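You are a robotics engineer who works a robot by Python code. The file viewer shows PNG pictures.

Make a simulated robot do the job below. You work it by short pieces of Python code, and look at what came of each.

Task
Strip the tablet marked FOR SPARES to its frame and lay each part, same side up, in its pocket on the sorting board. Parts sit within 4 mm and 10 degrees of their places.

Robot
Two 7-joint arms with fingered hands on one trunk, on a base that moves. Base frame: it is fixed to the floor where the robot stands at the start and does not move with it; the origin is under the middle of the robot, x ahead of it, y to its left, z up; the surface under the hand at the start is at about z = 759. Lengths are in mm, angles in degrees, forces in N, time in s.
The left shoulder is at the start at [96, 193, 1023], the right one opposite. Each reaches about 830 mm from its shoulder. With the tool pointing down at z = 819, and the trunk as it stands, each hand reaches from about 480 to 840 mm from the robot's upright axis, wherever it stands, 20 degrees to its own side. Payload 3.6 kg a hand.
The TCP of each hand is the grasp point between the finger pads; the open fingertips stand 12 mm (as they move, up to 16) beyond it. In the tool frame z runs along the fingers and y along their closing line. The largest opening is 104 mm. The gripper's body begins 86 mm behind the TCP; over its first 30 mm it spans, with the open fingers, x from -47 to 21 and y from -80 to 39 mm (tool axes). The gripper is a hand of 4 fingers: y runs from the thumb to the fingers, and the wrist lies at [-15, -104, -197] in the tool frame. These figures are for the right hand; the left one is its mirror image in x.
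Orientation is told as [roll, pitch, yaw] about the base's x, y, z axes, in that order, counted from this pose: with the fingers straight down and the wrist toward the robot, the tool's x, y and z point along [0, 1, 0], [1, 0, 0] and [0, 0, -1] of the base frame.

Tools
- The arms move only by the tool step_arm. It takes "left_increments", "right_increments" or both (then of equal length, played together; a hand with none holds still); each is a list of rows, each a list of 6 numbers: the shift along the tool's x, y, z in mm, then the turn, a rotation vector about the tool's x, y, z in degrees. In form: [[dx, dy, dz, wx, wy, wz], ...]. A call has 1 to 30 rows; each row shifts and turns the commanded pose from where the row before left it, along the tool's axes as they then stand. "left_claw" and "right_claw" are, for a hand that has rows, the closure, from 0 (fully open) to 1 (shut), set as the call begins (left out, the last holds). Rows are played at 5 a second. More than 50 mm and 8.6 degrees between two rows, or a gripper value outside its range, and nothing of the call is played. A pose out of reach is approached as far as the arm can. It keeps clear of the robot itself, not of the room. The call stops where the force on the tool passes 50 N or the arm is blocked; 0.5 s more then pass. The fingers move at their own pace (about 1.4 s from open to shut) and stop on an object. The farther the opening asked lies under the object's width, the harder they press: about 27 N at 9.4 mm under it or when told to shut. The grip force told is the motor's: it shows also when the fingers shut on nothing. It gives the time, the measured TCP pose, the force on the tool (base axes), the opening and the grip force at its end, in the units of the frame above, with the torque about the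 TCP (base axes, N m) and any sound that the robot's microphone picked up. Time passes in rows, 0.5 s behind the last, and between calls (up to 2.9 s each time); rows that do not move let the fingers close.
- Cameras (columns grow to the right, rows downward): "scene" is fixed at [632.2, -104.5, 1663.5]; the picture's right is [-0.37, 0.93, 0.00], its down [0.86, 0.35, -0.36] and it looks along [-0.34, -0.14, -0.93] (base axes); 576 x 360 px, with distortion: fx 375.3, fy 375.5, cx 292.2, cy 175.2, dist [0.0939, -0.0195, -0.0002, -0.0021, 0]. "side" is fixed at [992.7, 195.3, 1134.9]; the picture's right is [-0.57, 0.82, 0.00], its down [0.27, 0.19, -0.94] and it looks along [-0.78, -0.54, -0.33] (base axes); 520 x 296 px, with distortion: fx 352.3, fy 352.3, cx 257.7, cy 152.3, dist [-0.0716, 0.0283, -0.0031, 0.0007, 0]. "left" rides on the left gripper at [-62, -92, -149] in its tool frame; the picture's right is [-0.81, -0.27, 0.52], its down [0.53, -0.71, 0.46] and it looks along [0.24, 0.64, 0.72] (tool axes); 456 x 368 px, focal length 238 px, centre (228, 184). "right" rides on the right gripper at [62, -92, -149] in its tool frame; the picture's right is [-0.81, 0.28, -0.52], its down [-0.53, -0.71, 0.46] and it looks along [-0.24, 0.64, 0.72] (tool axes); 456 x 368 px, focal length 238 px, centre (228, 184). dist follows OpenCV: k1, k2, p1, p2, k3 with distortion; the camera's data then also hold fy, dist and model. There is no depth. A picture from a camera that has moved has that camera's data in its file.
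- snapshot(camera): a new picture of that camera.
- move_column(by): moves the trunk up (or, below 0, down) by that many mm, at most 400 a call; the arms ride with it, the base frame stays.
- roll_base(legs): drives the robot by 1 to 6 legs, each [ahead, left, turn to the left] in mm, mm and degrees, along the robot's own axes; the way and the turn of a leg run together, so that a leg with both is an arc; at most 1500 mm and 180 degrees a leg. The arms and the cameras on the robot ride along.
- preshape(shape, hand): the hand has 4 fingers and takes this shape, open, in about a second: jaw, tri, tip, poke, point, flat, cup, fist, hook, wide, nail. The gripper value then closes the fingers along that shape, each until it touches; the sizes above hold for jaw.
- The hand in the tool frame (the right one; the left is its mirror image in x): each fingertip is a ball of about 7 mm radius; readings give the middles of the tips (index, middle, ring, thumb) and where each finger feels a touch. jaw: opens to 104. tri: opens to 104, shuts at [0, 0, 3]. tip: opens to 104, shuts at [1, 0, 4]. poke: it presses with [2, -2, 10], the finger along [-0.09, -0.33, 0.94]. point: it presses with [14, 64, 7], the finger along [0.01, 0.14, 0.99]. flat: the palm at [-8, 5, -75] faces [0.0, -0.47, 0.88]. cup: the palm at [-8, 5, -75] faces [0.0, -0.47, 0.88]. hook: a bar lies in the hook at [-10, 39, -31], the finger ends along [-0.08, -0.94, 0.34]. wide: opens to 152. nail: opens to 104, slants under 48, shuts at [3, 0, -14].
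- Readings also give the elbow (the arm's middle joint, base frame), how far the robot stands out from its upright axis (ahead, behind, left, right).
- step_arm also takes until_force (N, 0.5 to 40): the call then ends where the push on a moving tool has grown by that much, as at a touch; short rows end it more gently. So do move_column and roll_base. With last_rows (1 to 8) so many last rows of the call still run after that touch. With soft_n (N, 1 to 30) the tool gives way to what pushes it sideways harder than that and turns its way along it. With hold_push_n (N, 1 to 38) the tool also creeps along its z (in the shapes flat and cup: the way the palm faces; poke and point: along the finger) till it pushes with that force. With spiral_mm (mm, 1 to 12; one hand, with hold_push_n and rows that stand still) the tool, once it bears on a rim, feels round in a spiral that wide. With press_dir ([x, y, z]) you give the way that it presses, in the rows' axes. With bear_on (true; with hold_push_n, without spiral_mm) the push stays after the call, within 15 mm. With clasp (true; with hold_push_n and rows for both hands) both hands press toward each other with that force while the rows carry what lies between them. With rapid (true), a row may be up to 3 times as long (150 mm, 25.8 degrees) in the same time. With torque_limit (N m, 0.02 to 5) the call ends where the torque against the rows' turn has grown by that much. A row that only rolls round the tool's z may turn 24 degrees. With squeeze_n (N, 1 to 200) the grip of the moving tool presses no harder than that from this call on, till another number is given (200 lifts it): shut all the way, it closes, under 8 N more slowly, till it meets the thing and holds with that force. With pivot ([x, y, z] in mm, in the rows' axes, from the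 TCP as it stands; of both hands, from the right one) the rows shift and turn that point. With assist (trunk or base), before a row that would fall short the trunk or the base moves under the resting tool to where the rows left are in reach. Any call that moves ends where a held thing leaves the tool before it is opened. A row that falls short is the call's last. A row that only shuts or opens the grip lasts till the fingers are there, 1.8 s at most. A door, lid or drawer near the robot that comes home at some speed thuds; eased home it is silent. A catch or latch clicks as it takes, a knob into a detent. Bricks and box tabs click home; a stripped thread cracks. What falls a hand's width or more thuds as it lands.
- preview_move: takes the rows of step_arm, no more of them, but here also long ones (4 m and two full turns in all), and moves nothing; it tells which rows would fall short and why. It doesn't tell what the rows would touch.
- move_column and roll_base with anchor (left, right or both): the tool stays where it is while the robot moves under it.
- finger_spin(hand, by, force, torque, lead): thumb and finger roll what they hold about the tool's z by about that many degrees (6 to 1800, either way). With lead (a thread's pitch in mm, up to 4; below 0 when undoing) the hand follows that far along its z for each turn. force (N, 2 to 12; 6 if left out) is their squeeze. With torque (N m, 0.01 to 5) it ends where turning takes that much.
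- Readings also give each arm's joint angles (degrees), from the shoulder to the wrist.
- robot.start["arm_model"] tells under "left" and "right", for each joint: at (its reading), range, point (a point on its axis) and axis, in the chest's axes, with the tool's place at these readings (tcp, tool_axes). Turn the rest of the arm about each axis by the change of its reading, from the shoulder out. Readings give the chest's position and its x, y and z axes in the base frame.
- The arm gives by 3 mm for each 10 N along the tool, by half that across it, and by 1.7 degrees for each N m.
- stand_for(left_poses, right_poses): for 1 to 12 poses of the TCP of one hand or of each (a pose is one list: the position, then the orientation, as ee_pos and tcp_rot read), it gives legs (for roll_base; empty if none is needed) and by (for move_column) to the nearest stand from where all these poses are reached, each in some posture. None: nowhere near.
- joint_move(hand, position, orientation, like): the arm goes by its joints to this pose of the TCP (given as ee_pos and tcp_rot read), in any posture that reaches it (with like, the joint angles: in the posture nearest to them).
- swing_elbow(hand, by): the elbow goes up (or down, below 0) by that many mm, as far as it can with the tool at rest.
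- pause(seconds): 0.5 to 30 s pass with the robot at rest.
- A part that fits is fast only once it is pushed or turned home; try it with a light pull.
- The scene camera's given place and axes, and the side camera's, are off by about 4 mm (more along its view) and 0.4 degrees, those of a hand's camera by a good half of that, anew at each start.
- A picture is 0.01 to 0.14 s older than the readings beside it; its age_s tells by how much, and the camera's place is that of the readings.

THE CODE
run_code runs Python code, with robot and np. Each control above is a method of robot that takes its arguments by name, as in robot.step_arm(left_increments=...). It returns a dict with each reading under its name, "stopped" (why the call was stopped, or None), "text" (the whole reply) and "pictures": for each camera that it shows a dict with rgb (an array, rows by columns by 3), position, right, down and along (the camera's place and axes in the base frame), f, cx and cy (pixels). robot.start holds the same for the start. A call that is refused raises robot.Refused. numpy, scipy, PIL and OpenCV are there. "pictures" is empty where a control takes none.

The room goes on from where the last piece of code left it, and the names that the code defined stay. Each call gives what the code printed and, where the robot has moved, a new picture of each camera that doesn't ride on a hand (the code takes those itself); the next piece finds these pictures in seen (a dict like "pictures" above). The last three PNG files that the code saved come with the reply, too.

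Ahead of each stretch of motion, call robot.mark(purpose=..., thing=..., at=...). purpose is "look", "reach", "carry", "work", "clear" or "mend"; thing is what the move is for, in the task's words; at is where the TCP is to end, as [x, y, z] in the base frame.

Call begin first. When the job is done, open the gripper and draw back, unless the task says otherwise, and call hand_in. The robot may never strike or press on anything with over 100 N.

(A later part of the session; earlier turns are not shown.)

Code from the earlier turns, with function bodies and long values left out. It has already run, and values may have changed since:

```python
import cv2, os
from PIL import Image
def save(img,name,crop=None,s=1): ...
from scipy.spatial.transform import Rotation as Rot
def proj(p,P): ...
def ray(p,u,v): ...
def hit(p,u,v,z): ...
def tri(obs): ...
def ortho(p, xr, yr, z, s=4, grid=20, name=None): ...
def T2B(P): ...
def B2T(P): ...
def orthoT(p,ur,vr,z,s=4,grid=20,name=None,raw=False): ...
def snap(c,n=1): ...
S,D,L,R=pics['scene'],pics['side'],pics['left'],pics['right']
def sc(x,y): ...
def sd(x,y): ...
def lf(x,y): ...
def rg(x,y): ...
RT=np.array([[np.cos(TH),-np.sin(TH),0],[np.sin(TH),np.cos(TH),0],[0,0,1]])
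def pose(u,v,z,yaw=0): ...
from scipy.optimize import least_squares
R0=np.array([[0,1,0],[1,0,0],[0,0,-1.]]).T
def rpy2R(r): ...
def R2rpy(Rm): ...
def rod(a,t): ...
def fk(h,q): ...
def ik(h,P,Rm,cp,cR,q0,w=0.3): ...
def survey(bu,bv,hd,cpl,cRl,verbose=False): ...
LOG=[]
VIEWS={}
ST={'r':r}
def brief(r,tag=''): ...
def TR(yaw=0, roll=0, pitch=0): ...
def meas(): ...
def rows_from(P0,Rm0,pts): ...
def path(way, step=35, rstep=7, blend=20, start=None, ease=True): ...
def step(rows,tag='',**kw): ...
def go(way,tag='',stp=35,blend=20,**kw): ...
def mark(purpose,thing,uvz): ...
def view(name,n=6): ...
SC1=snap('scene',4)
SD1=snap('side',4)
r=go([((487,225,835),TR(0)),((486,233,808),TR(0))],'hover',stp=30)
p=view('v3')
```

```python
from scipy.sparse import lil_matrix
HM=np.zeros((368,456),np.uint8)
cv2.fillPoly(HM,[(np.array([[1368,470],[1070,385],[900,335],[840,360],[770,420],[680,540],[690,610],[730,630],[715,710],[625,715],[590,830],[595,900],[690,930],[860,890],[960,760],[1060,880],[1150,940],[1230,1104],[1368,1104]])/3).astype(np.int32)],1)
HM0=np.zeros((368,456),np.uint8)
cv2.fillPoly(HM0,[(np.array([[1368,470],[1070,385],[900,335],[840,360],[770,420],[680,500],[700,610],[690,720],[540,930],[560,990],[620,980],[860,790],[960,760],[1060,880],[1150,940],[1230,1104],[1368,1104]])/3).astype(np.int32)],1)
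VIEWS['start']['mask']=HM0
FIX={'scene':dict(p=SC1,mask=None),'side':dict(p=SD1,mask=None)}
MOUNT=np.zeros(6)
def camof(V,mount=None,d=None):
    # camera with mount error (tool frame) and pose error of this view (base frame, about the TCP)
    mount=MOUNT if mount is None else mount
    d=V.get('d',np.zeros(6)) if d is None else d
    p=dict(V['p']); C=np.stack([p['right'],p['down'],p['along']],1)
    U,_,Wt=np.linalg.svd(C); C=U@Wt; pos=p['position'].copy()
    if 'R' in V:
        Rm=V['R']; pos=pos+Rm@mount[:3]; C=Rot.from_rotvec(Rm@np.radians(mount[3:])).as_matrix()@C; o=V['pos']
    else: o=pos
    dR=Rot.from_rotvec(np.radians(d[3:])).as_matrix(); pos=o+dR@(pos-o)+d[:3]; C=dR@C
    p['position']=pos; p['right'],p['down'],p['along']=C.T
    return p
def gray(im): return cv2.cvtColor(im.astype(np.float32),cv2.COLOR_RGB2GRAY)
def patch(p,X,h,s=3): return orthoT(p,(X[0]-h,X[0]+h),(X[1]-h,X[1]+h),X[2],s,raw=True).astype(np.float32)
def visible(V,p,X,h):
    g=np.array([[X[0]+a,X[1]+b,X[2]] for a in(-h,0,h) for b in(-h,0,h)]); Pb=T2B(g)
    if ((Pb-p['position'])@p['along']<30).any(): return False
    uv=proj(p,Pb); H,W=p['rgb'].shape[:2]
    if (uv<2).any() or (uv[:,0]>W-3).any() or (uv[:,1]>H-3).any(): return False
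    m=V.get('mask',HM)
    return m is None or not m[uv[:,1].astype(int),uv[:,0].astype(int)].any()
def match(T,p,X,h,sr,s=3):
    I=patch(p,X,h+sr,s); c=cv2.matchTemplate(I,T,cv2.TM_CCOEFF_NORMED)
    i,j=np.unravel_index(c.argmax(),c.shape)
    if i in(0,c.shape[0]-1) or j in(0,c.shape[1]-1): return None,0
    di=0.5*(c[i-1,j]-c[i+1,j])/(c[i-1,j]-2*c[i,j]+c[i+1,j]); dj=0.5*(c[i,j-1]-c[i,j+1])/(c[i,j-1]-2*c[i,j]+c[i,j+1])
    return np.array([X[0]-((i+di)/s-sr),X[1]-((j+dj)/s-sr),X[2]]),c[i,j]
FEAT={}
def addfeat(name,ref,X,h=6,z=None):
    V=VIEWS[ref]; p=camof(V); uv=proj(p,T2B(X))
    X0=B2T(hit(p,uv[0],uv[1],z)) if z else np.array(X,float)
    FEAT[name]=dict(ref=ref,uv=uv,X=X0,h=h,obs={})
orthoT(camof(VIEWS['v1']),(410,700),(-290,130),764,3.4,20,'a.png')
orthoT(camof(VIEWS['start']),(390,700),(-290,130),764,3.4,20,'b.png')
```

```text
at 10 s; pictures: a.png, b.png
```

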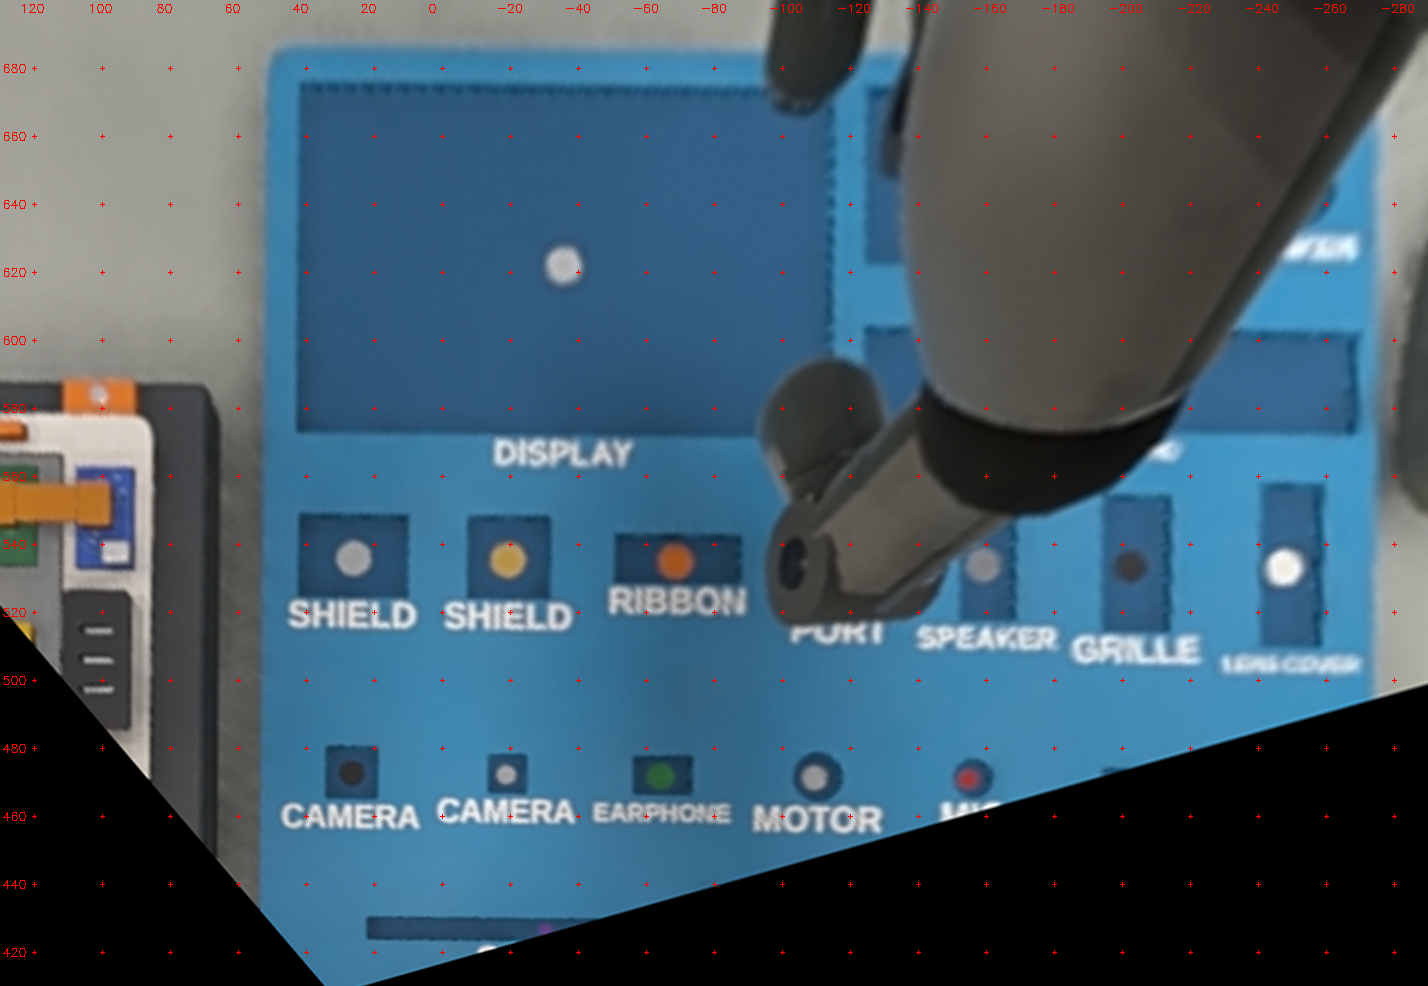

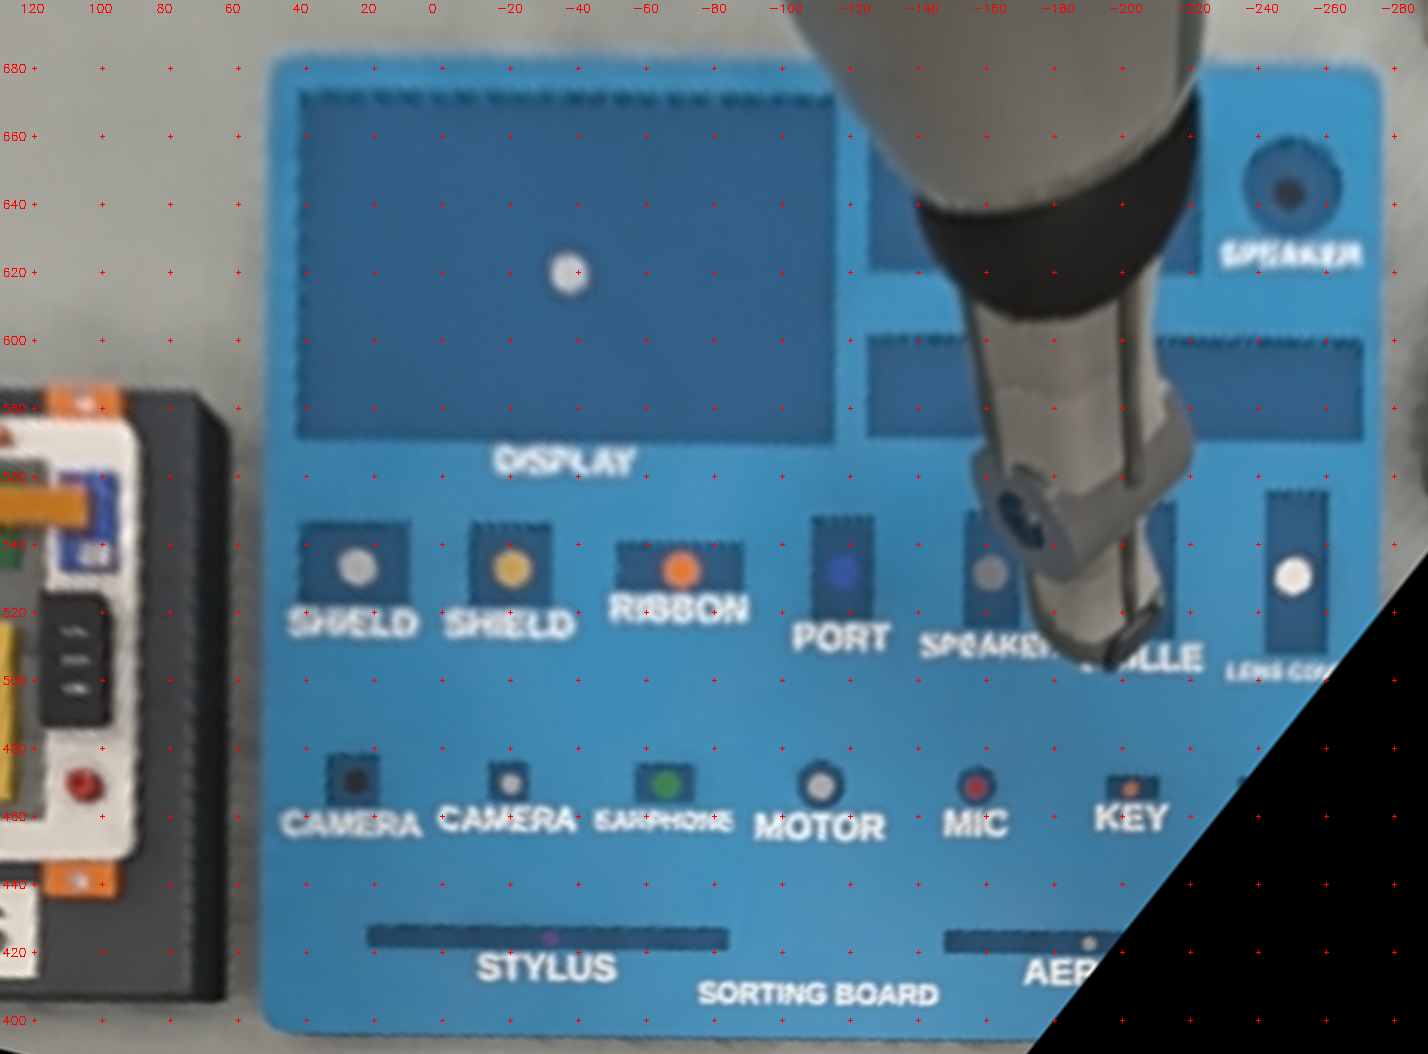

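```python
FIX['scene2']=dict(p=S,mask=None)
del FIX['scene2']
FIX['left']=dict(p=L,mask=None)
FEAT={}
for n,X,h in [('d_disp',(622,-35.7),7),('d_sh1',(536,26.3),7),('d_sh2',(535.3,-19.3),7),('d_rib',(534.6,-68.5),5.5),('d_spk',(533.7,-159.3),5.5),('d_gr',(533.3,-202.3),5.5),('d_lens',(533.3,-247.5),6),
              ('d_cam1',(472.7,26.6),5),('d_cam2',(472.2,-18.7),4),('d_ear',(471.7,-64),5),('d_mot',(471.4,-109.5),4.5),('d_mic',(471,-154.5),4)]:
    addfeat(n,'v1',(*X,764),h,z=762)
for i,(X,h) in enumerate([((566,-20),6),((566,-50),6),((518,40),5),((518,14),5),((518,-6),5),((518,-32),5),((522,-54),5),((522,-84),5),((511,-145),5),((511,-175),5),((508,-190),5),((508,-218),5),((504,-234),5),((504,-263),5),
    ((460,42),6),((460,12),6),((461,-4),6),((461,-42),6),((460,-70),6),((459,-91),6),((459,-124),6)]): addfeat('bt%d'%i,'v1',(*X,764),h,z=765)
for i,(X,h) in enumerate([((415,-15),6),((415,-46),6),((407,-80),6),((407,-112),6),((407,-140),6),((414,-176),6),((457,-157),7),((459,-202),6),((512,-110),6),((512,-126),6),((625,-235),6),((625,-264),6)]): addfeat('bs%d'%i,'start',(*X,764),h,z=765)
addfeat('d_rspk','start',(643.5,-249,764),7,z=762);addfeat('d_port','start',(532,-117.7,764),6,z=762)
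for n,X,h,z in [('cl1',(442.5,270.8),4,779),('cl2',(441,98),4,779),('cl3',(576,270),4,779),('cl4',(575,96.7),4,779),('lens1',(553,275.3),5,789),('lens2',(530.3,275.3),5,789),('ear',(497.3,274.5),5,784),('mot',(470.7,273.8),6,783),
   ('fs1',(428,243),8,777),('fs2',(428,215),8,777),('fs3',(428,188),8,777),('fs4',(428,160),8,777),('fs5',(427,127),8,777),('bar1',(475,194),6,784),('bar2',(475,162),6,784),('li1',(502,191),6,784),('li2',(502,160),6,784),('li3',(501,135),6,784),
   ('rs1',(487.3,246),3,783),('rs2',(476.8,235.7),3,783),('rs3',(497.8,235.6),3,783),('rs0',(488,236),8,786),('gold',(545.5,188.7),10,785),('silv',(545.5,225),10,785),('chip',(543,139),7,783),('mic',(468,92.7),3,785),
   ('dc1',(459.5,261),4,780),('dc2',(458.5,106.7),4,780),('dc3',(559,260.5),3,780),('conn',(545,249.5),11,784),('key1',(566,121.5),7,783),('mb1',(529.5,254.5),4,781)]: addfeat(n,'v2',(*X,782),h,z=z)
addfeat('grille','v1',(506,101,764),9,z=787); addfeat('usb','v1',(537.7,96,764),5,z=784); addfeat('rib1','v1',(552,103,764),6,z=786)
def allviews(): return {**VIEWS,**FIX}
def matchall(sr=6,names=None,thr=0.8,views=None):
    for n,F in FEAT.items():
        if names and n not in names: continue
        pr=camof(allviews()[F['ref']]); Xr=B2T(hit(pr,*F['uv'],F['X'][2])); T=patch(pr,Xr,F['h'])
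        F['obs'][F['ref']]=F['uv']
        for vn,V in allviews().items():
            if vn==F['ref'] or (views and vn not in views): continue
            F['obs'].pop(vn,None)
            if F.get('gone',1e9)<=V.get('t',0): continue
            p=camof(V)
            if not visible(V,p,F['X'],F['h']): continue
            Tm=T
            if vn in FIX: Tm=cv2.GaussianBlur(T,(0,0),2.5)
            X,c=match(Tm,p,F['X'],F['h'],sr)
            if c>thr: F['obs'][vn]=proj(p,T2B(X))
def ba(verbose=True,extra=None):
    global MOUNT
    AV=allviews(); vn=list(AV); fn=[n for n in FEAT if len(FEAT[n]['obs'])>=2]
    x0=np.r_[MOUNT,np.concatenate([AV[v].get('d',np.zeros(6)) for v in vn]),np.concatenate([FEAT[n]['X'] for n in fn])]
    ob={v:([i for i,n in enumerate(fn) if v in FEAT[n]['obs']],np.array([FEAT[n]['obs'][v] for n in fn if v in FEAT[n]['obs']])) for v in vn}
    o=6+6*len(vn)
    grp=[[i for i,n in enumerate(fn) if n.startswith(pre)] for pre in (('bt','bs'),('d_',),('fs',),('cl',),('li','bar'))]
    def f(x,det=False):
        X=x[o:].reshape(-1,3); Xb=T2B(X); res=[x[:3]/2.0,x[3:6]/0.25]; dd={}
        for k,v in enumerate(vn):
            d=x[6+6*k:12+6*k]; sg=[4,4,4,.4,.4,.4] if v in FIX else [.4,.4,.4,.1,.1,.1]
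            res.append(d/sg)
            if len(ob[v][0]):
                e=proj(camof(AV[v],x[:6],d),Xb[ob[v][0]])-ob[v][1]; dd[v]=e
                e=e.ravel()/0.25; res.append(np.sign(e)*np.sqrt(2*(np.sqrt(1+e*e)-1)))
        for g in grp: res.append((X[g,2]-X[g,2].mean())/0.3)
        if extra: res.append(extra(x[:6]))
        return dd if det else np.concatenate(res)
    s=least_squares(f,x0,max_nfev=30); x=s.x; MOUNT=x[:6]
    for k,v in enumerate(vn): AV[v]['d']=x[6+6*k:12+6*k]
    for i,n in enumerate(fn): FEAT[n]['X']=x[o+3*i:o+3*i+3]
    cov=np.linalg.pinv(s.jac.T@s.jac)
    if verbose:
        print('mount',np.round(MOUNT,2),'sd',np.round(np.sqrt(np.diag(cov)[:6]),2))
        for v,e in f(x,True).items(): print(v,len(e),'rms',np.round(np.sqrt((e**2).mean()),2),np.round(AV[v]['d'],2))
matchall(7); ba(); matchall(3); ba(); matchall(2); ba()
for n,F in FEAT.items(): print(n,np.round(F['X'],1),list(F['obs']))
```

```text
mount [-1.77 -1.1  -1.43  0.07 -0.19 -0.  ] sd [1.01 1.03 1.57 0.1  0.07 0.1 ]
start 64 rms 0.07 [ 0.17 -0.12  0.12 -0.02 -0.04  0.01]
v1 36 rms 0.05 [-0.28 -0.44  0.09 -0.04  0.02  0.04]
v2 47 rms 0.09 [-0.2   1.13 -0.84  0.09  0.03 -0.02]
v3 23 rms 0.09 [ 0.33 -0.52  0.69 -0.01 -0.01 -0.03]
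scene 55 rms 0.37 [ 1.96  1.18 -5.44 -0.22  0.16 -0.37]
side 32 rms 0.28 [-1.39 -4.55 -0.56  0.19  0.28  0.09]
left 25 rms 0.08 [-3.1  -1.47 -0.35 -0.16  0.04  0.29]
mount [-1.8  -1.04 -1.55  0.08 -0.18  0.01] sd [1.01 1.03 1.57 0.1  0.07 0.1 ]
start 63 rms 0.07 [ 0.17 -0.14  0.09 -0.01 -0.04  0.01]
v1 36 rms 0.05 [-0.3  -0.45  0.05 -0.04  0.02  0.04]
v2 49 rms 0.09 [-0.18  1.13 -0.81  0.09  0.03 -0.02]
v3 21 rms 0.09 [ 0.35 -0.49  0.74 -0.02 -0.01 -0.03]
scene 55 rms 0.16 [ 1.37  1.09 -5.45 -0.23  0.12 -0.41]
side 31 rms 0.16 [-2.11 -4.   -1.11  0.03  0.21  0.08]
left 26 rms 0.08 [-3.18 -1.43 -0.28 -0.17  0.02  0.28]
mount [-1.81 -0.97 -1.61  0.08 -0.19  0.01] sd [1.01 1.03 1.57 0.1  0.07 0.1 ]
start 62 rms 0.07 [ 0.17 -0.13  0.05 -0.01 -0.04  0.01]
v1 36 rms 0.05 [-0.31 -0.47  0.05 -0.04  0.01  0.04]
v2 49 rms 0.09 [-0.17  1.12 -0.78  0.09  0.04 -0.02]
v3 21 rms 0.09 [ 0.35 -0.49  0.75 -0.03  0.   -0.03]
scene 54 rms 0.15 [ 1.87  1.25 -5.53 -0.24  0.15 -0.41]
side 29 rms 0.14 [-2.11 -3.54 -1.37 -0.01  0.23  0.11]
left 26 rms 0.08 [-3.1  -1.49 -0.18 -0.17  0.03  0.28]
d_disp [622.9 -39.6 762.3] ['v1', 'start', 'scene', 'side']
d_sh1 [535.8  23.1 762.3] ['v1', 'start', 'scene', 'side']
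d_sh2 [535.1 -23.  762.3] ['v1', 'start', 'scene', 'side']
d_rib [534.6 -73.  762.3] ['v1', 'start', 'v2', 'scene']
d_spk [ 533.8 -165.2  762.3] ['v1', 'start', 'v2']
d_gr [ 533.4 -208.8  762.4] ['v1', 'v2']
d_lens [ 533.5 -254.8  762.3] ['v1', 'start', 'scene', 'side']
d_cam1 [471.7  23.2 762.5] ['v1', 'start', 'v2', 'v3', 'scene']
d_cam2 [471.3 -22.5 762.4] ['v1', 'start', 'v2', 'scene']
d_ear [470.9 -68.4 762.4] ['v1', 'start', 'v2']
d_mot [ 470.6 -114.5  762.3] ['v1', 'start', 'side']
d_mic [ 470.2 -160.2  762.4] ['v1', 'start']
bt0 [564.9 -23.5 764.9] ['v1', 'start', 'scene']
bt1 [565.  -53.6 764.9] ['v1', 'start', 'v2', 'scene']
bt2 [516.7  36.8 764.9] ['v1', 'start', 'v3', 'scene', 'side']
bt3 [516.8  10.7 764.9] ['v1', 'start', 'v3']
bt4 [516.8  -9.4 765. ] ['v1', 'start', 'v3', 'scene']
bt5 [516.9 -35.5 764.9] ['v1', 'start', 'v2', 'scene']
bt6 [521.  -57.6 764.9] ['v1', 'start', 'v2', 'scene']
bt7 [521.  -87.7 764.9] ['v1', 'start', 'v2', 'scene']
bt8 [ 510.  -149.1  764.9] ['v1', 'start', 'v2']
bt9 [ 510.1 -179.3  764.9] ['v1', 'v2']
bt10 [ 507.1 -194.4  764.9] ['v1', 'v2']
bt11 [ 507.7 -217.2  765. ] ['v1']
bt12 [ 503.1 -238.8  764.9] ['v1', 'start']
bt13 [ 503.1 -267.7  765. ] ['v1', 'scene']
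bt14 [458.7  38.7 764.9] ['v1', 'start', 'v2', 'v3', 'scene']
bt15 [458.7   8.6 764.9] ['v1', 'start', 'v2', 'scene', 'side']
bt16 [459.7  -7.5 764.9] ['v1', 'start', 'v2', 'scene']
bt17 [459.8 -45.6 764.9] ['v1', 'start', 'scene']
bt18 [458.8 -73.8 764.9] ['v1', 'start', 'scene', 'side']
bt19 [457.9 -94.8 764.9] ['v1', 'start', 'scene', 'side']
bt20 [ 457.8 -128.   764.9] ['v1', 'start']
bs0 [416.  -18.  764.9] ['start', 'scene']
bs1 [415.9 -49.1 764.9] ['start', 'scene', 'side']
bs2 [408.  -83.1 764.8] ['start', 'scene', 'side']
bs3 [ 407.9 -115.2  764.9] ['start', 'scene', 'side']
bs4 [ 408.  -143.3  764.9] ['start', 'scene']
bs5 [ 415.  -179.5  764.9] ['start']
bs6 [ 458.1 -160.4  765. ] ['start', 'side']
bs7 [ 458.8 -201.8  765. ] ['start']
bs8 [ 513.3 -113.1  764.8] ['start', 'v2', 'scene']
bs9 [ 513.2 -129.2  764.9] ['start', 'v2']
bs10 [ 626.8 -238.7  765. ] ['start', 'scene', 'side']
bs11 [ 626.9 -267.8  764.9] ['start', 'scene']
d_rspk [ 647.5 -253.7  762.3] ['start', 'scene']
d_port [ 534.4 -121.   762.5] ['start', 'v2']
cl1 [440.9 270.1 778.9] ['v2', 'start', 'v3', 'scene', 'left']
cl2 [439.4  94.4 779.1] ['v2', 'start', 'scene']
cl3 [576.4 269.1 779.1] ['v2', 'v3', 'left']
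cl4 [575.2  93.2 779.1] ['v2', 'start', 'v1']
lens1 [547.  271.9 788.5] ['v2', 'start', 'v3', 'scene', 'side', 'left']
lens2 [524.8 271.9 788.5] ['v2', 'start', 'v3', 'scene', 'side', 'left']
ear [494.6 272.4 783.8] ['v2', 'v3', 'left']
mot [470.  273.5 777.5] ['v2', 'left']
fs1 [426.6 242.4 775.4] ['v2', 'v3', 'scene', 'side', 'left']
fs2 [426.6 213.5 775.3] ['v2', 'v3', 'scene', 'left']
fs3 [426.6 185.6 775.3] ['v2', 'start', 'v3', 'scene', 'left']
fs4 [426.5 156.6 775.3] ['v2', 'start', 'scene', 'side', 'left']
fs5 [425.5 122.4 775.4] ['v2', 'start', 'scene', 'side', 'left']
bar1 [472.1 192.5 785.4] ['v2', 'start', 'scene', 'side', 'left']
bar2 [472.1 160.8 785.3] ['v2', 'start', 'scene', 'side', 'left']
li1 [498.7 189.5 785.4] ['v2', 'scene', 'left']
li2 [498.8 158.8 785.4] ['v2', 'start', 'scene', 'left']
li3 [497.7 134.2 785.4] ['v2', 'start', 'scene', 'side', 'left']
rs1 [484.4 244.  784.5] ['v2', 'v3', 'scene', 'side', 'left']
rs2 [474.1 233.9 784.2] ['v2', 'start', 'left']
rs3 [494.8 233.7 784.7] ['v2', 'v3', 'scene', 'left']
rs0 [484.6 233.9 786.1] ['v2', 'scene', 'left']
gold [543.7 189.  785. ] ['v2']
silv [543.7 224.8 785. ] ['v2']
chip [541.4 136.9 782.6] ['v2', 'start', 'scene', 'side', 'left']
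mic [465.6  91.3 783.7] ['v2', 'v3']
dc1 [458.2 260.  779.7] ['v2', 'start', 'v3', 'scene', 'side', 'left']
dc2 [457.1 103.8 779.9] ['v2', 'start', 'v3', 'scene', 'side']
dc3 [558.6 259.3 779.7] ['v2', 'start', 'v3', 'scene', 'side', 'left']
conn [541.1 247.4 785.2] ['v2', 'start', 'v3', 'scene', 'side', 'left']
key1 [565.5 118.7 780. ] ['v2', 'start', 'v1', 'scene', 'side', 'left']
mb1 [527.6 253.1 781.5] ['v2', 'start', 'v3', 'scene', 'left']
grille [500.2  93.6 787. ] ['v1']
usb [529.8  87.3 783.1] ['v1', 'start']
rib1 [542.2  93.1 785.3] ['v1', 'start']
at 10 s; pictures: none, as the robot has not moved
```

```python
def drawtips(V,im,crop,s,mount=None,rad=7):
    p=camof(V,mount,np.zeros(6))
    for t in V['tips'][[0,3]]:
        c=V['pos']+V['R']@t; d=c-p['position']; dist=np.linalg.norm(d); d/=dist
        e1=np.cross(d,[0,0,1]);e1/=np.linalg.norm(e1);e2=np.cross(d,e1)
        for a in np.arange(0,360,15):
            uv=proj(p,c+rad*(np.cos(np.radians(a))*e1+np.sin(np.radians(a))*e2))
            cv2.circle(im,(int((uv[0]+.5-crop[0])*s),int((uv[1]+.5-crop[1])*s)),1,(255,255,0),-1)
def zoom(p,crop,s,gam=1):
    a=p['rgb'][crop[1]:crop[3],crop[0]:crop[2]]; a=(255*(a/255.)**gam).astype(np.uint8)
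    return cv2.resize(a,None,fx=s,fy=s,interpolation=cv2.INTER_CUBIC)
crop=(190,150,280,310); ims=[]
for vn in ['v1','v2']:
    im=zoom(VIEWS[vn]['p'],crop,8,0.6); drawtips(VIEWS[vn],im,crop,8); ims.append(im); print(VIEWS[vn]['tips'])
Image.fromarray(np.hstack(ims)).save('a.png')
```

```text
[[  1.9  26.  -14.1]
 [ -9.8  -3.8 -47.4]
 [-24.9  -7.  -55.5]
 [  1.  -28.4 -14.1]]
[[  1.9  26.  -14.1]
 [ -9.8  -3.8 -47.4]
 [-24.9  -7.  -55.5]
 [  1.  -28.4 -14.1]]
at 10 s; pictures: a.png
```

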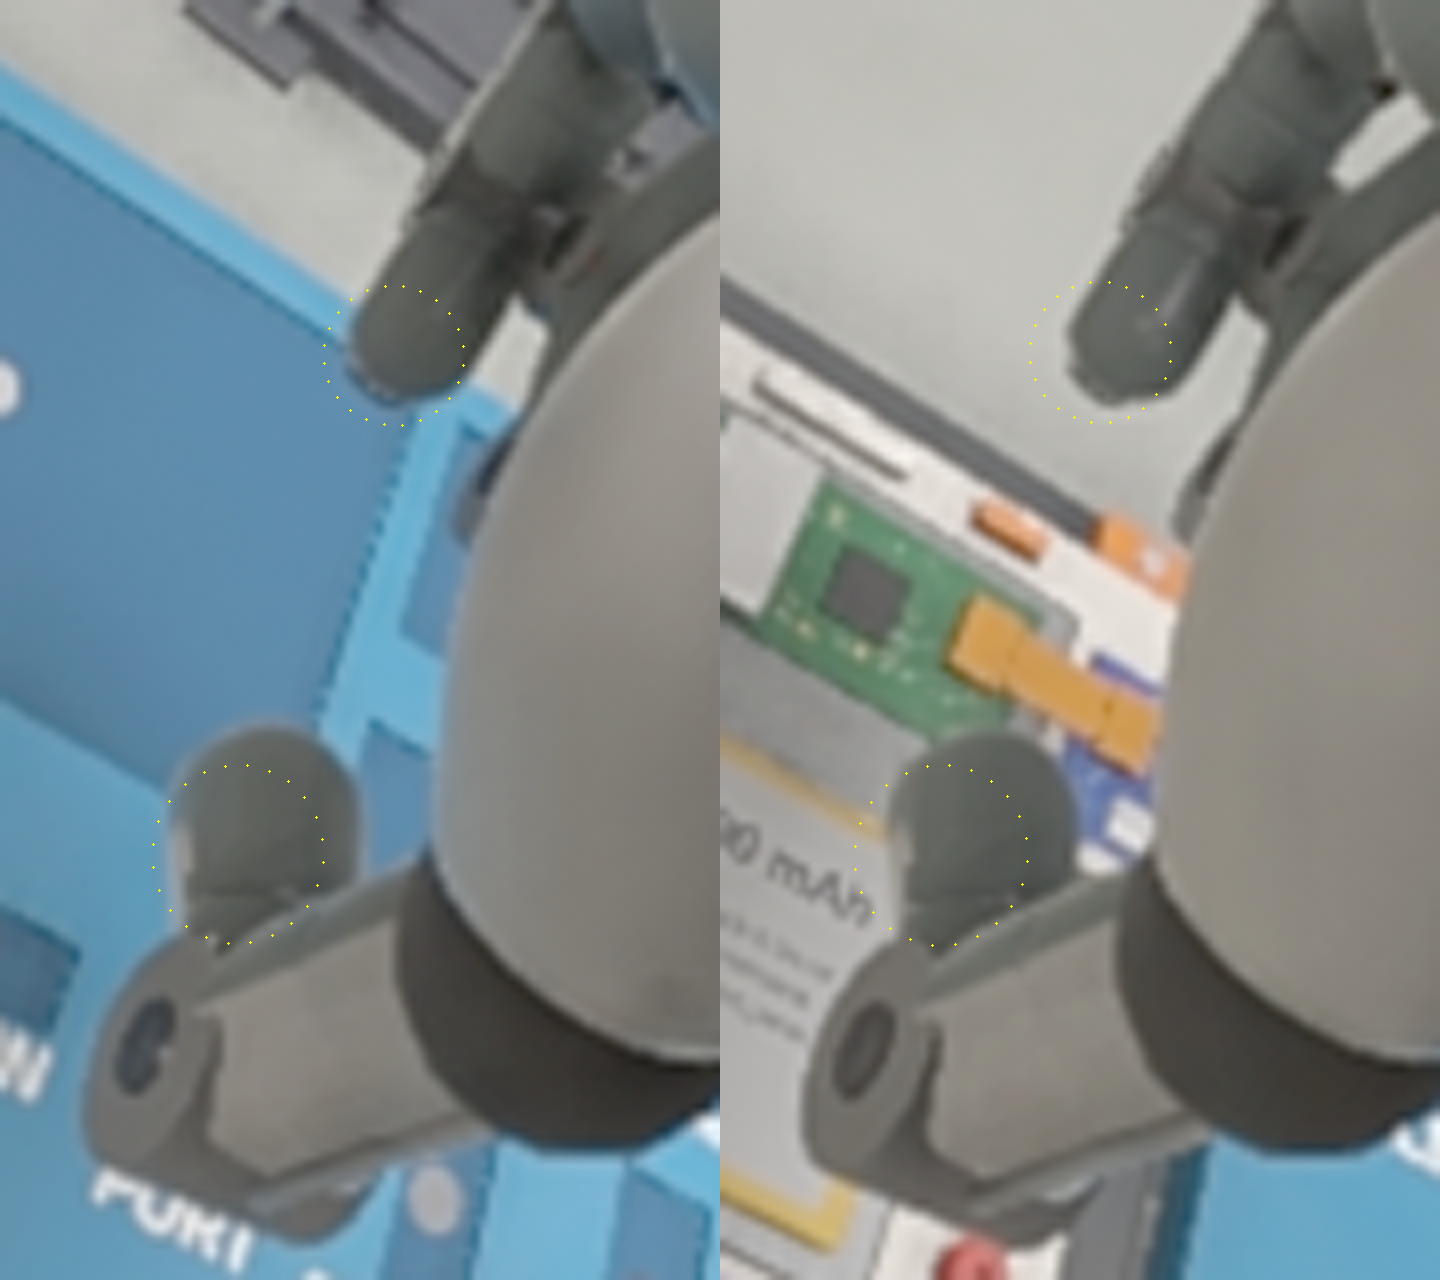

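```python
for vn,V in VIEWS.items():
    p=V['p']; C=np.stack([p['right'],p['down'],p['along']],1)
    print(vn,np.round(V['R'].T@(p['position']-V['pos']),2),np.round((V['R'].T@C).T,4).tolist())
rs=robot.snapshot(camera='right'); print(rs['text'],rs['taken'])
for i in range(3): 
    q=snap('right'); print(q['position'],q['right'],q['age_s'])
print(VIEWS['v3']['p']['position'],VIEWS['v3']['p']['right'])
print(robot.start['pictures'].keys())
print([m for m in dir(robot) if not m.startswith('_')])
```

```text
start [  62.16  -92.76 -149.53] [[-0.8096, 0.2736, -0.5192], [-0.5327, -0.7139, 0.4546], [-0.2463, 0.6447, 0.7237]]
v1 [  61.95  -92.49 -149.99] [[-0.8098, 0.2758, -0.5177], [-0.5335, -0.7133, 0.4546], [-0.244, 0.6442, 0.7248]]
v2 [  60.39  -91.71 -149.19] [[-0.8095, 0.2745, -0.5189], [-0.5337, -0.7124, 0.4556], [-0.2446, 0.6457, 0.7234]]
v3 [  61.95  -92.17 -148.43] [[-0.8098, 0.2757, -0.518], [-0.5337, -0.7128, 0.455], [-0.2438, 0.6449, 0.7244]]
taken 
[490.1  10.1 954.9] [-0.2456 -0.8206  0.5161] 0.052
[490.1  10.1 954.9] [-0.2456 -0.8206  0.5161] 0.052
[490.1  10.1 954.9] [-0.2456 -0.8206  0.5161] 0.052
[490.1  10.1 954.9] [-0.2456 -0.8206  0.5161]
dict_keys(['scene', 'right', 'left', 'side'])
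['Refused', 'start']
at 10 s; pictures: none, as the robot has not moved
```

```python
for h in ['right','left']:
    p=robot.start['pictures'][h]; Rm=rpy2R(robot.start[h+'_tcp_rot']); C=np.stack([p['right'],p['down'],p['along']],1)
    print(h,p['position'],np.round(Rm.T@(p['position']-robot.start[h+'_ee_pos']),2),np.round((Rm.T@C).T,4).tolist())
CT=np.mean([V['R'].T@np.stack([V['p']['right'],V['p']['down'],V['p']['along']],1) for V in VIEWS.values()],0); U,_,Wt=np.linalg.svd(CT); CT=U@Wt
CP=np.array([62.0,-91.8,-149.3])
def toolof(p):
    C=np.stack([p['right'],p['down'],p['along']],1); U,_,Wt=np.linalg.svd(C); Rm=U@Wt@CT.T
    return p['position']-Rm@CP,Rm
for vn,V in VIEWS.items():
    V['pos_r'],V['R_r']=V['pos'],V['R']; V['pos'],V['R']=toolof(V['p']); print(vn,np.round(B2T(V['pos_r']),1),np.round(B2T(V['pos']),1),np.round(R2rpy(V['R_r']),2),np.round(R2rpy(V['R']),2))
VIEWS['start']['tips']=np.array([[6.7, 58.6, 2.6], [-10.4, 59.0, 3.7], [-27.9, 58.5, 0.0], [0.1, -58.2, 1.4]])
def view(name,n=6):
    p=snap('right',n); P,Rm=toolof(p); Pr,Rr=meas()
    VIEWS[name]=dict(p=p,pos=P,R=Rm,pos_r=Pr,R_r=Rr,tips=np.array(ST['r']['right_fingertips']),w=ST['r']['right_width'],t=ST['r']['t']); return p
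ims=[]
for mt in [np.zeros(6),MOUNT]:
    im=zoom(VIEWS['v1']['p'],crop,8,0.6); drawtips(VIEWS['v1'],im,crop,8,mt); ims.append(im)
Image.fromarray(np.hstack(ims)).save('a.png')
ims=[]
for crop2 in [(220,150,270,200),(175,285,225,335)]:
  for mt in [np.zeros(6),MOUNT]:
    im=zoom(VIEWS['start']['p'],crop2,7,0.6); drawtips(VIEWS['start'],im,crop2,7,mt); ims.append(im)
Image.fromarray(np.hstack(ims)).save('b.png')
```

```text
right [ 235.8 -317.5 1122.2] [  63.16  -90.2  -149.09] [[-0.8095, 0.2755, -0.5185], [-0.5337, -0.7134, 0.4541], [-0.2449, 0.6443, 0.7245]]
left [ 393.5  -67.3 1191. ] [ -60.94  -91.3  -149.81] [[-0.8111, -0.2769, 0.5152], [0.533, -0.7127, 0.4559], [0.2409, 0.6445, 0.7256]]
start [ 487.2 -119.5  971.6] [ 486.4 -120.2  971.9] [ 0.1  0.1 -0. ] [ 0.05  0.09 -0.09]
v1 [529.4 -50.6 891.4] [528.6 -50.5 892. ] [ -0.3  -0.1 -35.6] [ -0.27  -0.04 -35.57]
v2 [497.1 150.9 863.3] [497.3 149.3 863.3] [  0.2   0.  -35.5] [  0.19  -0.06 -35.48]
v3 [485.  231.1 806.2] [484.7 231.2 805.3] [  0.1   0.1 -35.5] [  0.13   0.11 -35.46]
at 10 s; pictures: a.png, b.png
```

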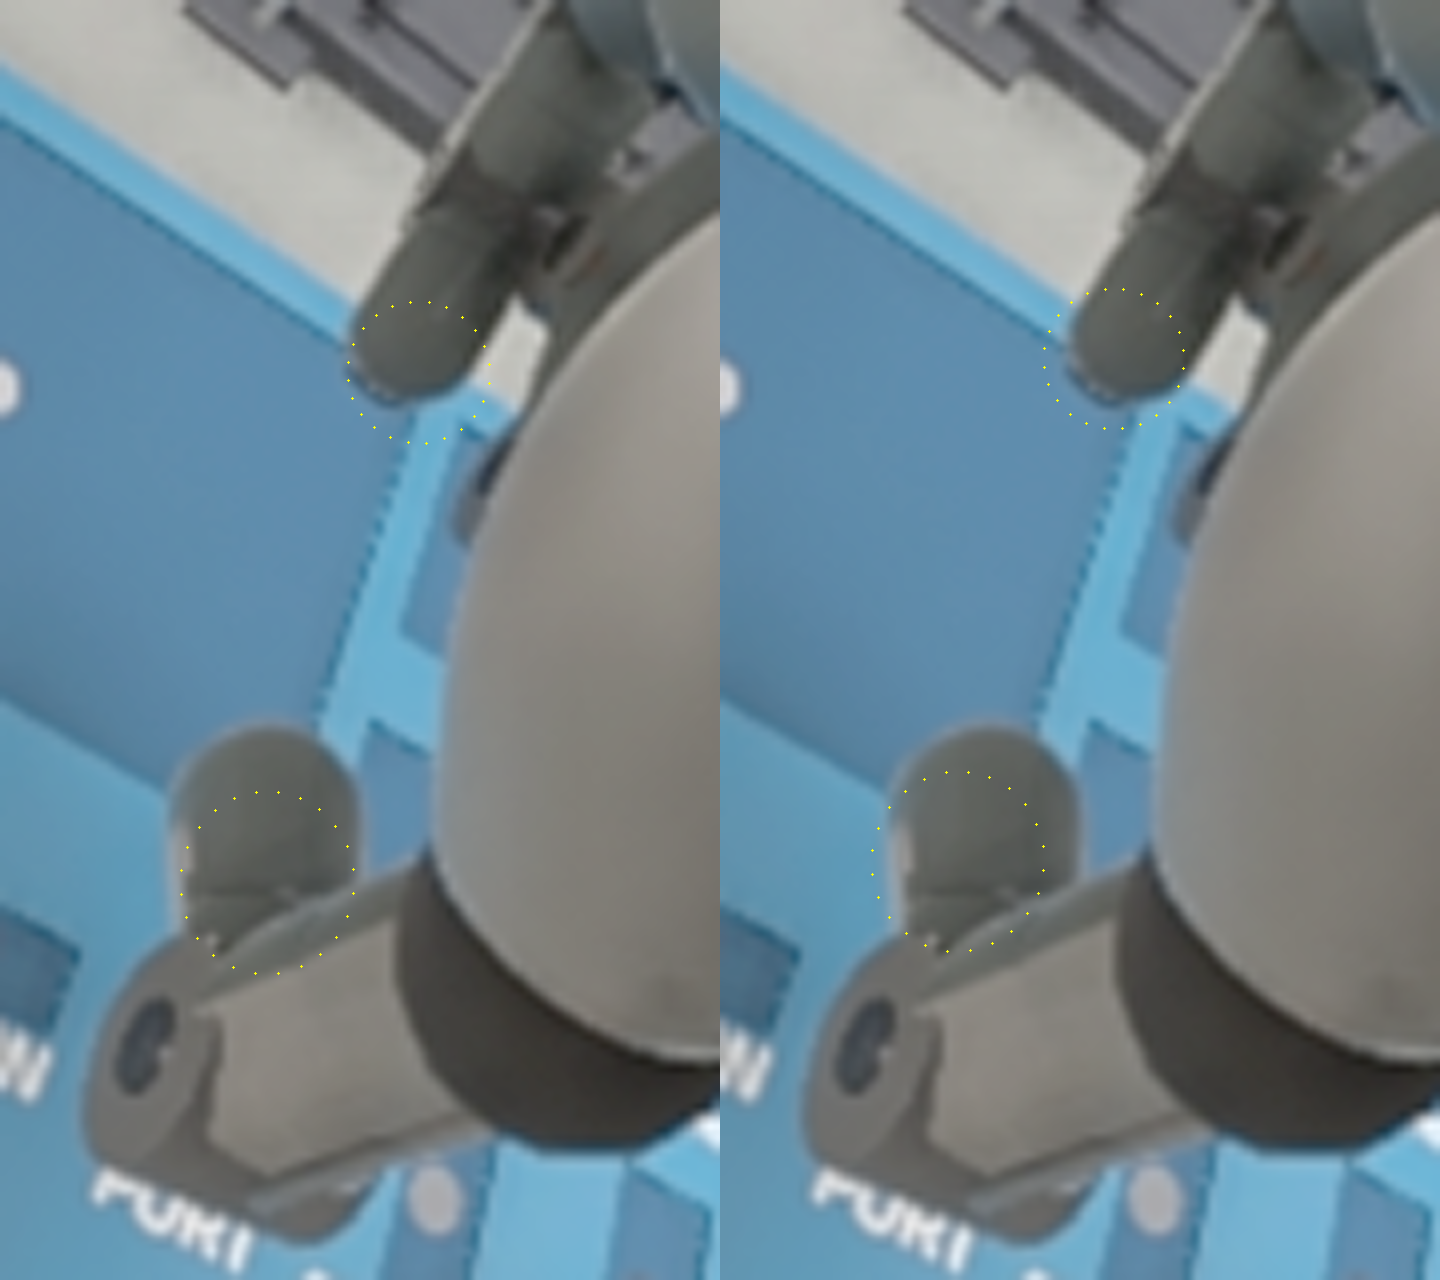

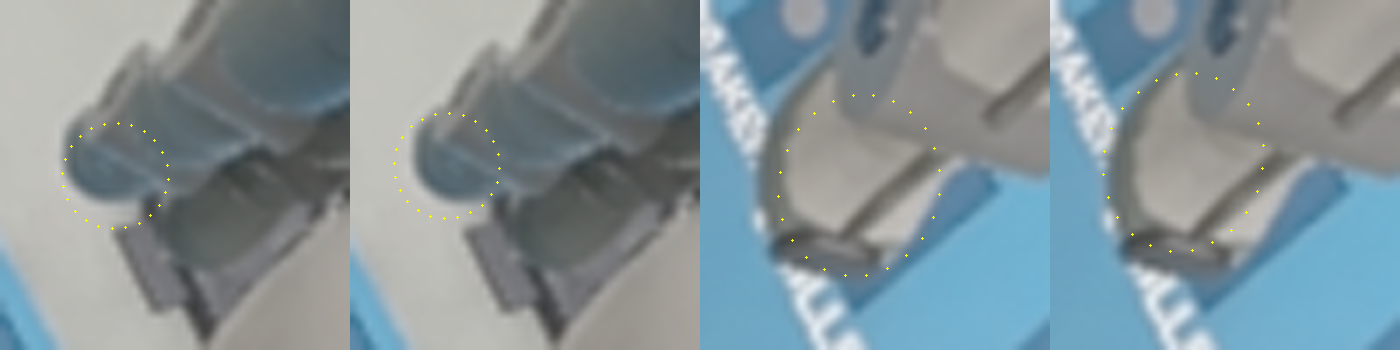

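```python
ba(True)
V=VIEWS['v3']; SD3=snap('side',6); ps=camof(dict(p=SD3,d=FIX['side']['d']))
def tool_hit(p,u,v,V,x):
    d=V['R'].T@ray(p,u,v); o=V['R'].T@(p['position']-V['pos']); return o+d*(x-o[0])/d[0]
def s8(x,y): return 190+(x+.5)/8-.5,140+(y+.5)/8-.5
X,e=tri([(ps,*s8(895,585)),(camof(V),(625+.5)/3-.5,(848+.5)/3-.5)]); print('thumb joint',np.round(V['R'].T@(X-V['pos']),1),e)
for n,(x,y),xx in [('pip',(445,588),14),('dip',(497,660),10),('itip',(560,665),2),('ttip',(795,622),1),('dip low',(490,690),10),('th low',(895,620),10)]: print(n,np.round(tool_hit(ps,*s8(x,y),V,xx),1))
crop=(230,195,320,245); im=zoom(SD3,crop,14,0.7)
for t in V['tips'][[0,3]]:
    for a in np.arange(0,360,15):
        uv=proj(ps,V['pos']+V['R']@t+7*(np.cos(np.radians(a))*ps['right']+np.sin(np.radians(a))*ps['down']))
        cv2.circle(im,(int((uv[0]+.5-crop[0])*14),int((uv[1]+.5-crop[1])*14)),2,(255,255,0),-1)
for y in range(-70,71,2):
    uv=proj(ps,V['pos']+V['R']@[1.5,y,-7]); cv2.circle(im,(int((uv[0]+.5-crop[0])*14),int((uv[1]+.5-crop[1])*14)),1,(255,0,0),-1)
Image.fromarray(im).save('a.png')
orthoT(camof(VIEWS['v2']),(430,590),(70,300),785,6.4,10,'b.png')
```

```text
mount [-1.82 -0.98 -1.63  0.08 -0.19  0.01] sd [1.01 1.03 1.57 0.1  0.07 0.1 ]
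start 62 rms 0.07 [ 0.17 -0.13  0.05 -0.01 -0.05  0.01]
v1 36 rms 0.05 [-0.31 -0.47  0.05 -0.04  0.01  0.04]
v2 49 rms 0.09 [-0.17  1.12 -0.79  0.09  0.04 -0.02]
v3 21 rms 0.09 [ 0.35 -0.49  0.75 -0.03  0.   -0.03]
scene 54 rms 0.15 [ 1.87  1.26 -5.51 -0.24  0.15 -0.41]
side 29 rms 0.14 [-2.11 -3.54 -1.35 -0.01  0.23  0.11]
left 26 rms 0.08 [-3.11 -1.49 -0.16 -0.17  0.03  0.28]
thumb joint [  6.6 -48.6 -24.8] [array([0.1, 0.1]), array([ 0.5, -0.2])]
pip [ 14.   58.1 -48. ]
dip [ 10.   45.7 -26.6]
itip [  2.   28.8 -17.7]
ttip [  1.  -26.9 -17. ]
dip low [ 10.   47.3 -19.7]
th low [ 10.  -47.  -18.4]
at 10 s; pictures: a.png, b.png
```

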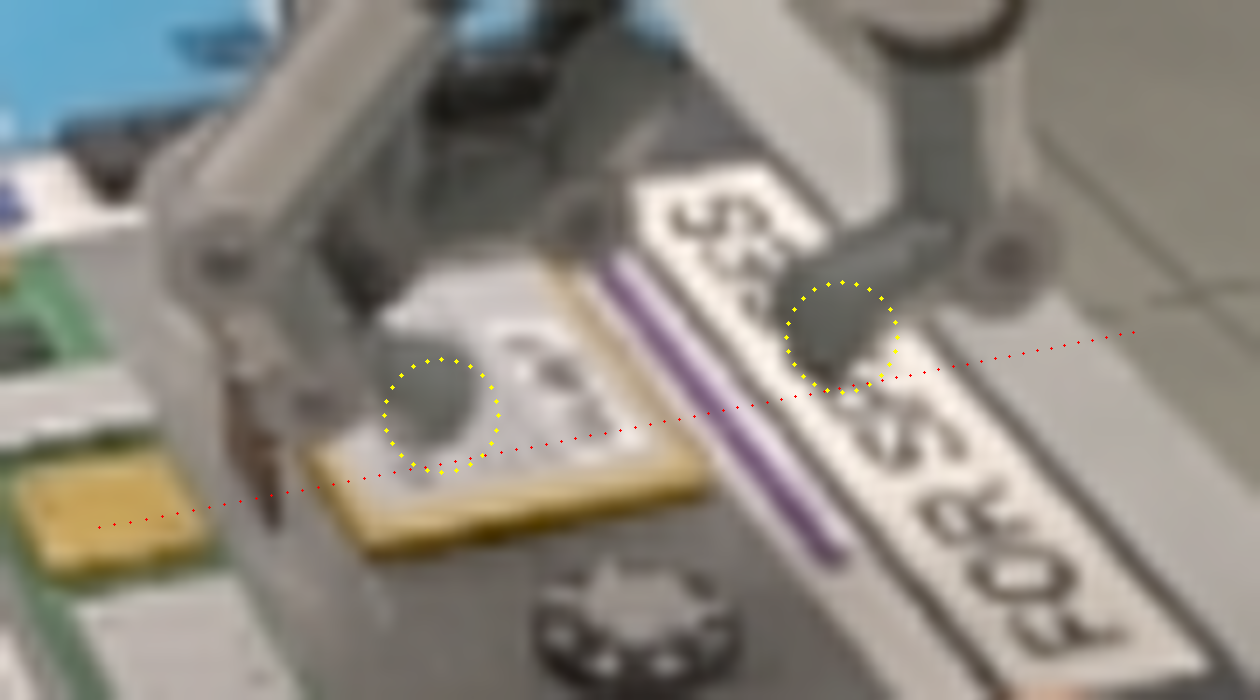

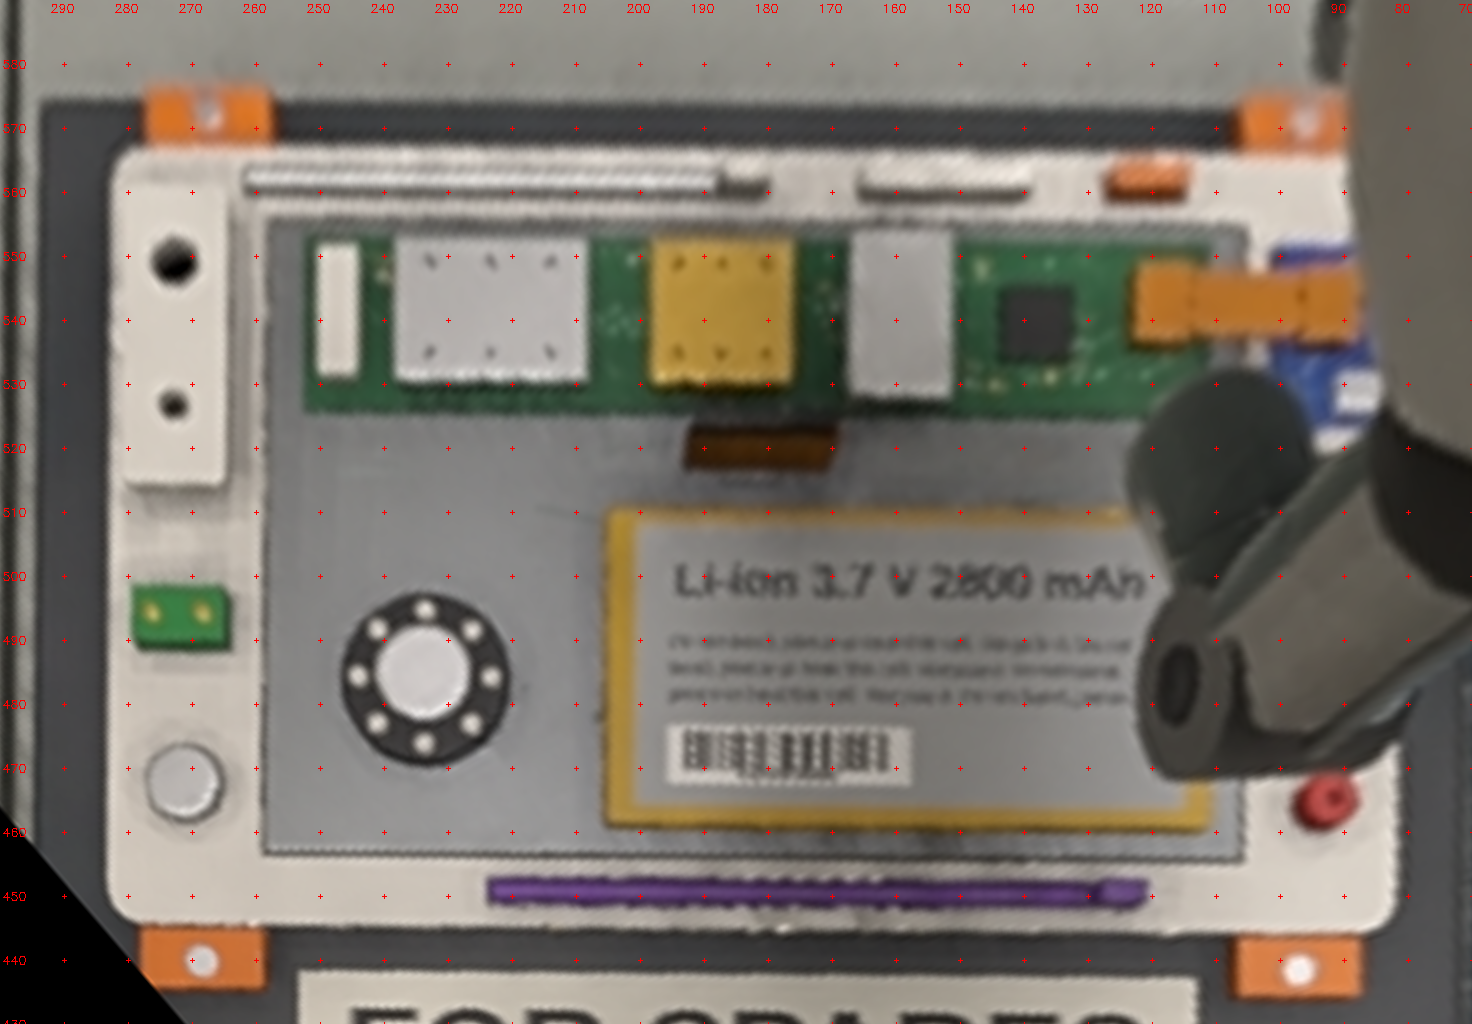

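```python
def truepose(V):
    d=V.get('d',np.zeros(6)); return V['pos']+d[:3], Rot.from_rotvec(np.radians(d[3:])).as_matrix()@V['R']
def locate(name,n=6,sr=3,quiet=False):
    view(name,n); V=VIEWS[name]
    for it in range(2):
        matchall(sr if it==0 else 1.5,views=[name],thr=0.85)
        fn=[k for k in FEAT if name in FEAT[k]['obs'] and len(FEAT[k]['obs'])>=3]
        Xb=T2B(np.array([FEAT[k]['X'] for k in fn])); ob=np.array([FEAT[k]['obs'][name] for k in fn])
        def f(d):
            e=(proj(camof(V,None,d),Xb)-ob).ravel()/0.15
            return np.r_[d/[.6,.6,.6,.1,.1,.1],np.sign(e)*np.sqrt(2*(np.sqrt(1+e*e)-1))]
        V['d']=least_squares(f,V.get('d',np.zeros(6))).x
    e=proj(camof(V),Xb)-ob; P,Rm=truepose(V); ST['true']=(P,Rm); ST['V']=V
    rp=Rot.from_matrix(RT.T@Rm@R0.T).as_euler('xyz',degrees=True)
    if not quiet: print('locate',name,'n',len(fn),'rms',np.round(np.sqrt((e**2).mean()),2),'true',np.round(B2T(P),2),np.round(rp,2),'cam-read',np.round(B2T(V['pos']),1),'read',np.round(B2T(V['pos_r']),1))
    return V
def gone(*pre):
    for k,F in FEAT.items():
        if k.startswith(pre): F['gone']=ST['r']['t']
def claw(w): return float(np.clip(1-(w-0.6)/104,0,1))
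def gofrom(way,tag='',stp=35,blend=20,**kw):
    return step(path(way,step=stp,blend=blend,start=ST['true']),tag,**kw)
ST['true']=truepose(VIEWS['v3']); print(np.round(B2T(ST['true'][0]),2))
mark('reach','round speaker',(485.5,232,773))
r=gofrom([((485.5,232,790),TR(0)),((485.5,232,778),TR(0))],'down',stp=12,blend=5,right_claw=claw(36))
print(r['right_fingertips'])
V=locate('s1')
crop=(170,150,300,310); im=zoom(V['p'],crop,8,0.7); drawtips(V,im,crop,8); Image.fromarray(im).save('a.png')
save(snap('side',4)['rgb'],'c.png',(225,200,325,270),12)
```

```text
[485.25 231.04 806.03]
down t 11.5 uvz [484.9 234.3 778.2] rpy [0.1 0.1] 0.0 F [ 0.5 -1.1 -0.2] w 34.8 grip 0.0 stop None
    {"right joints allow a turn about the tool's z of": [80.0, -160.0]}
[[2.1, 25.2, -14.5], [-9.0, -3.6, -47.4], [-24.9, -7.0, -55.5], [0.7, -24.7, -15.4]]
locate s1 n 13 rms 0.24 true [485.35 233.   778.11] [0.13 0.1  0.02] cam-read [485.2 233.9 778.7] read [484.9 234.3 778.2]
at 12 s; pictures: scene, side, a.png, c.png
```

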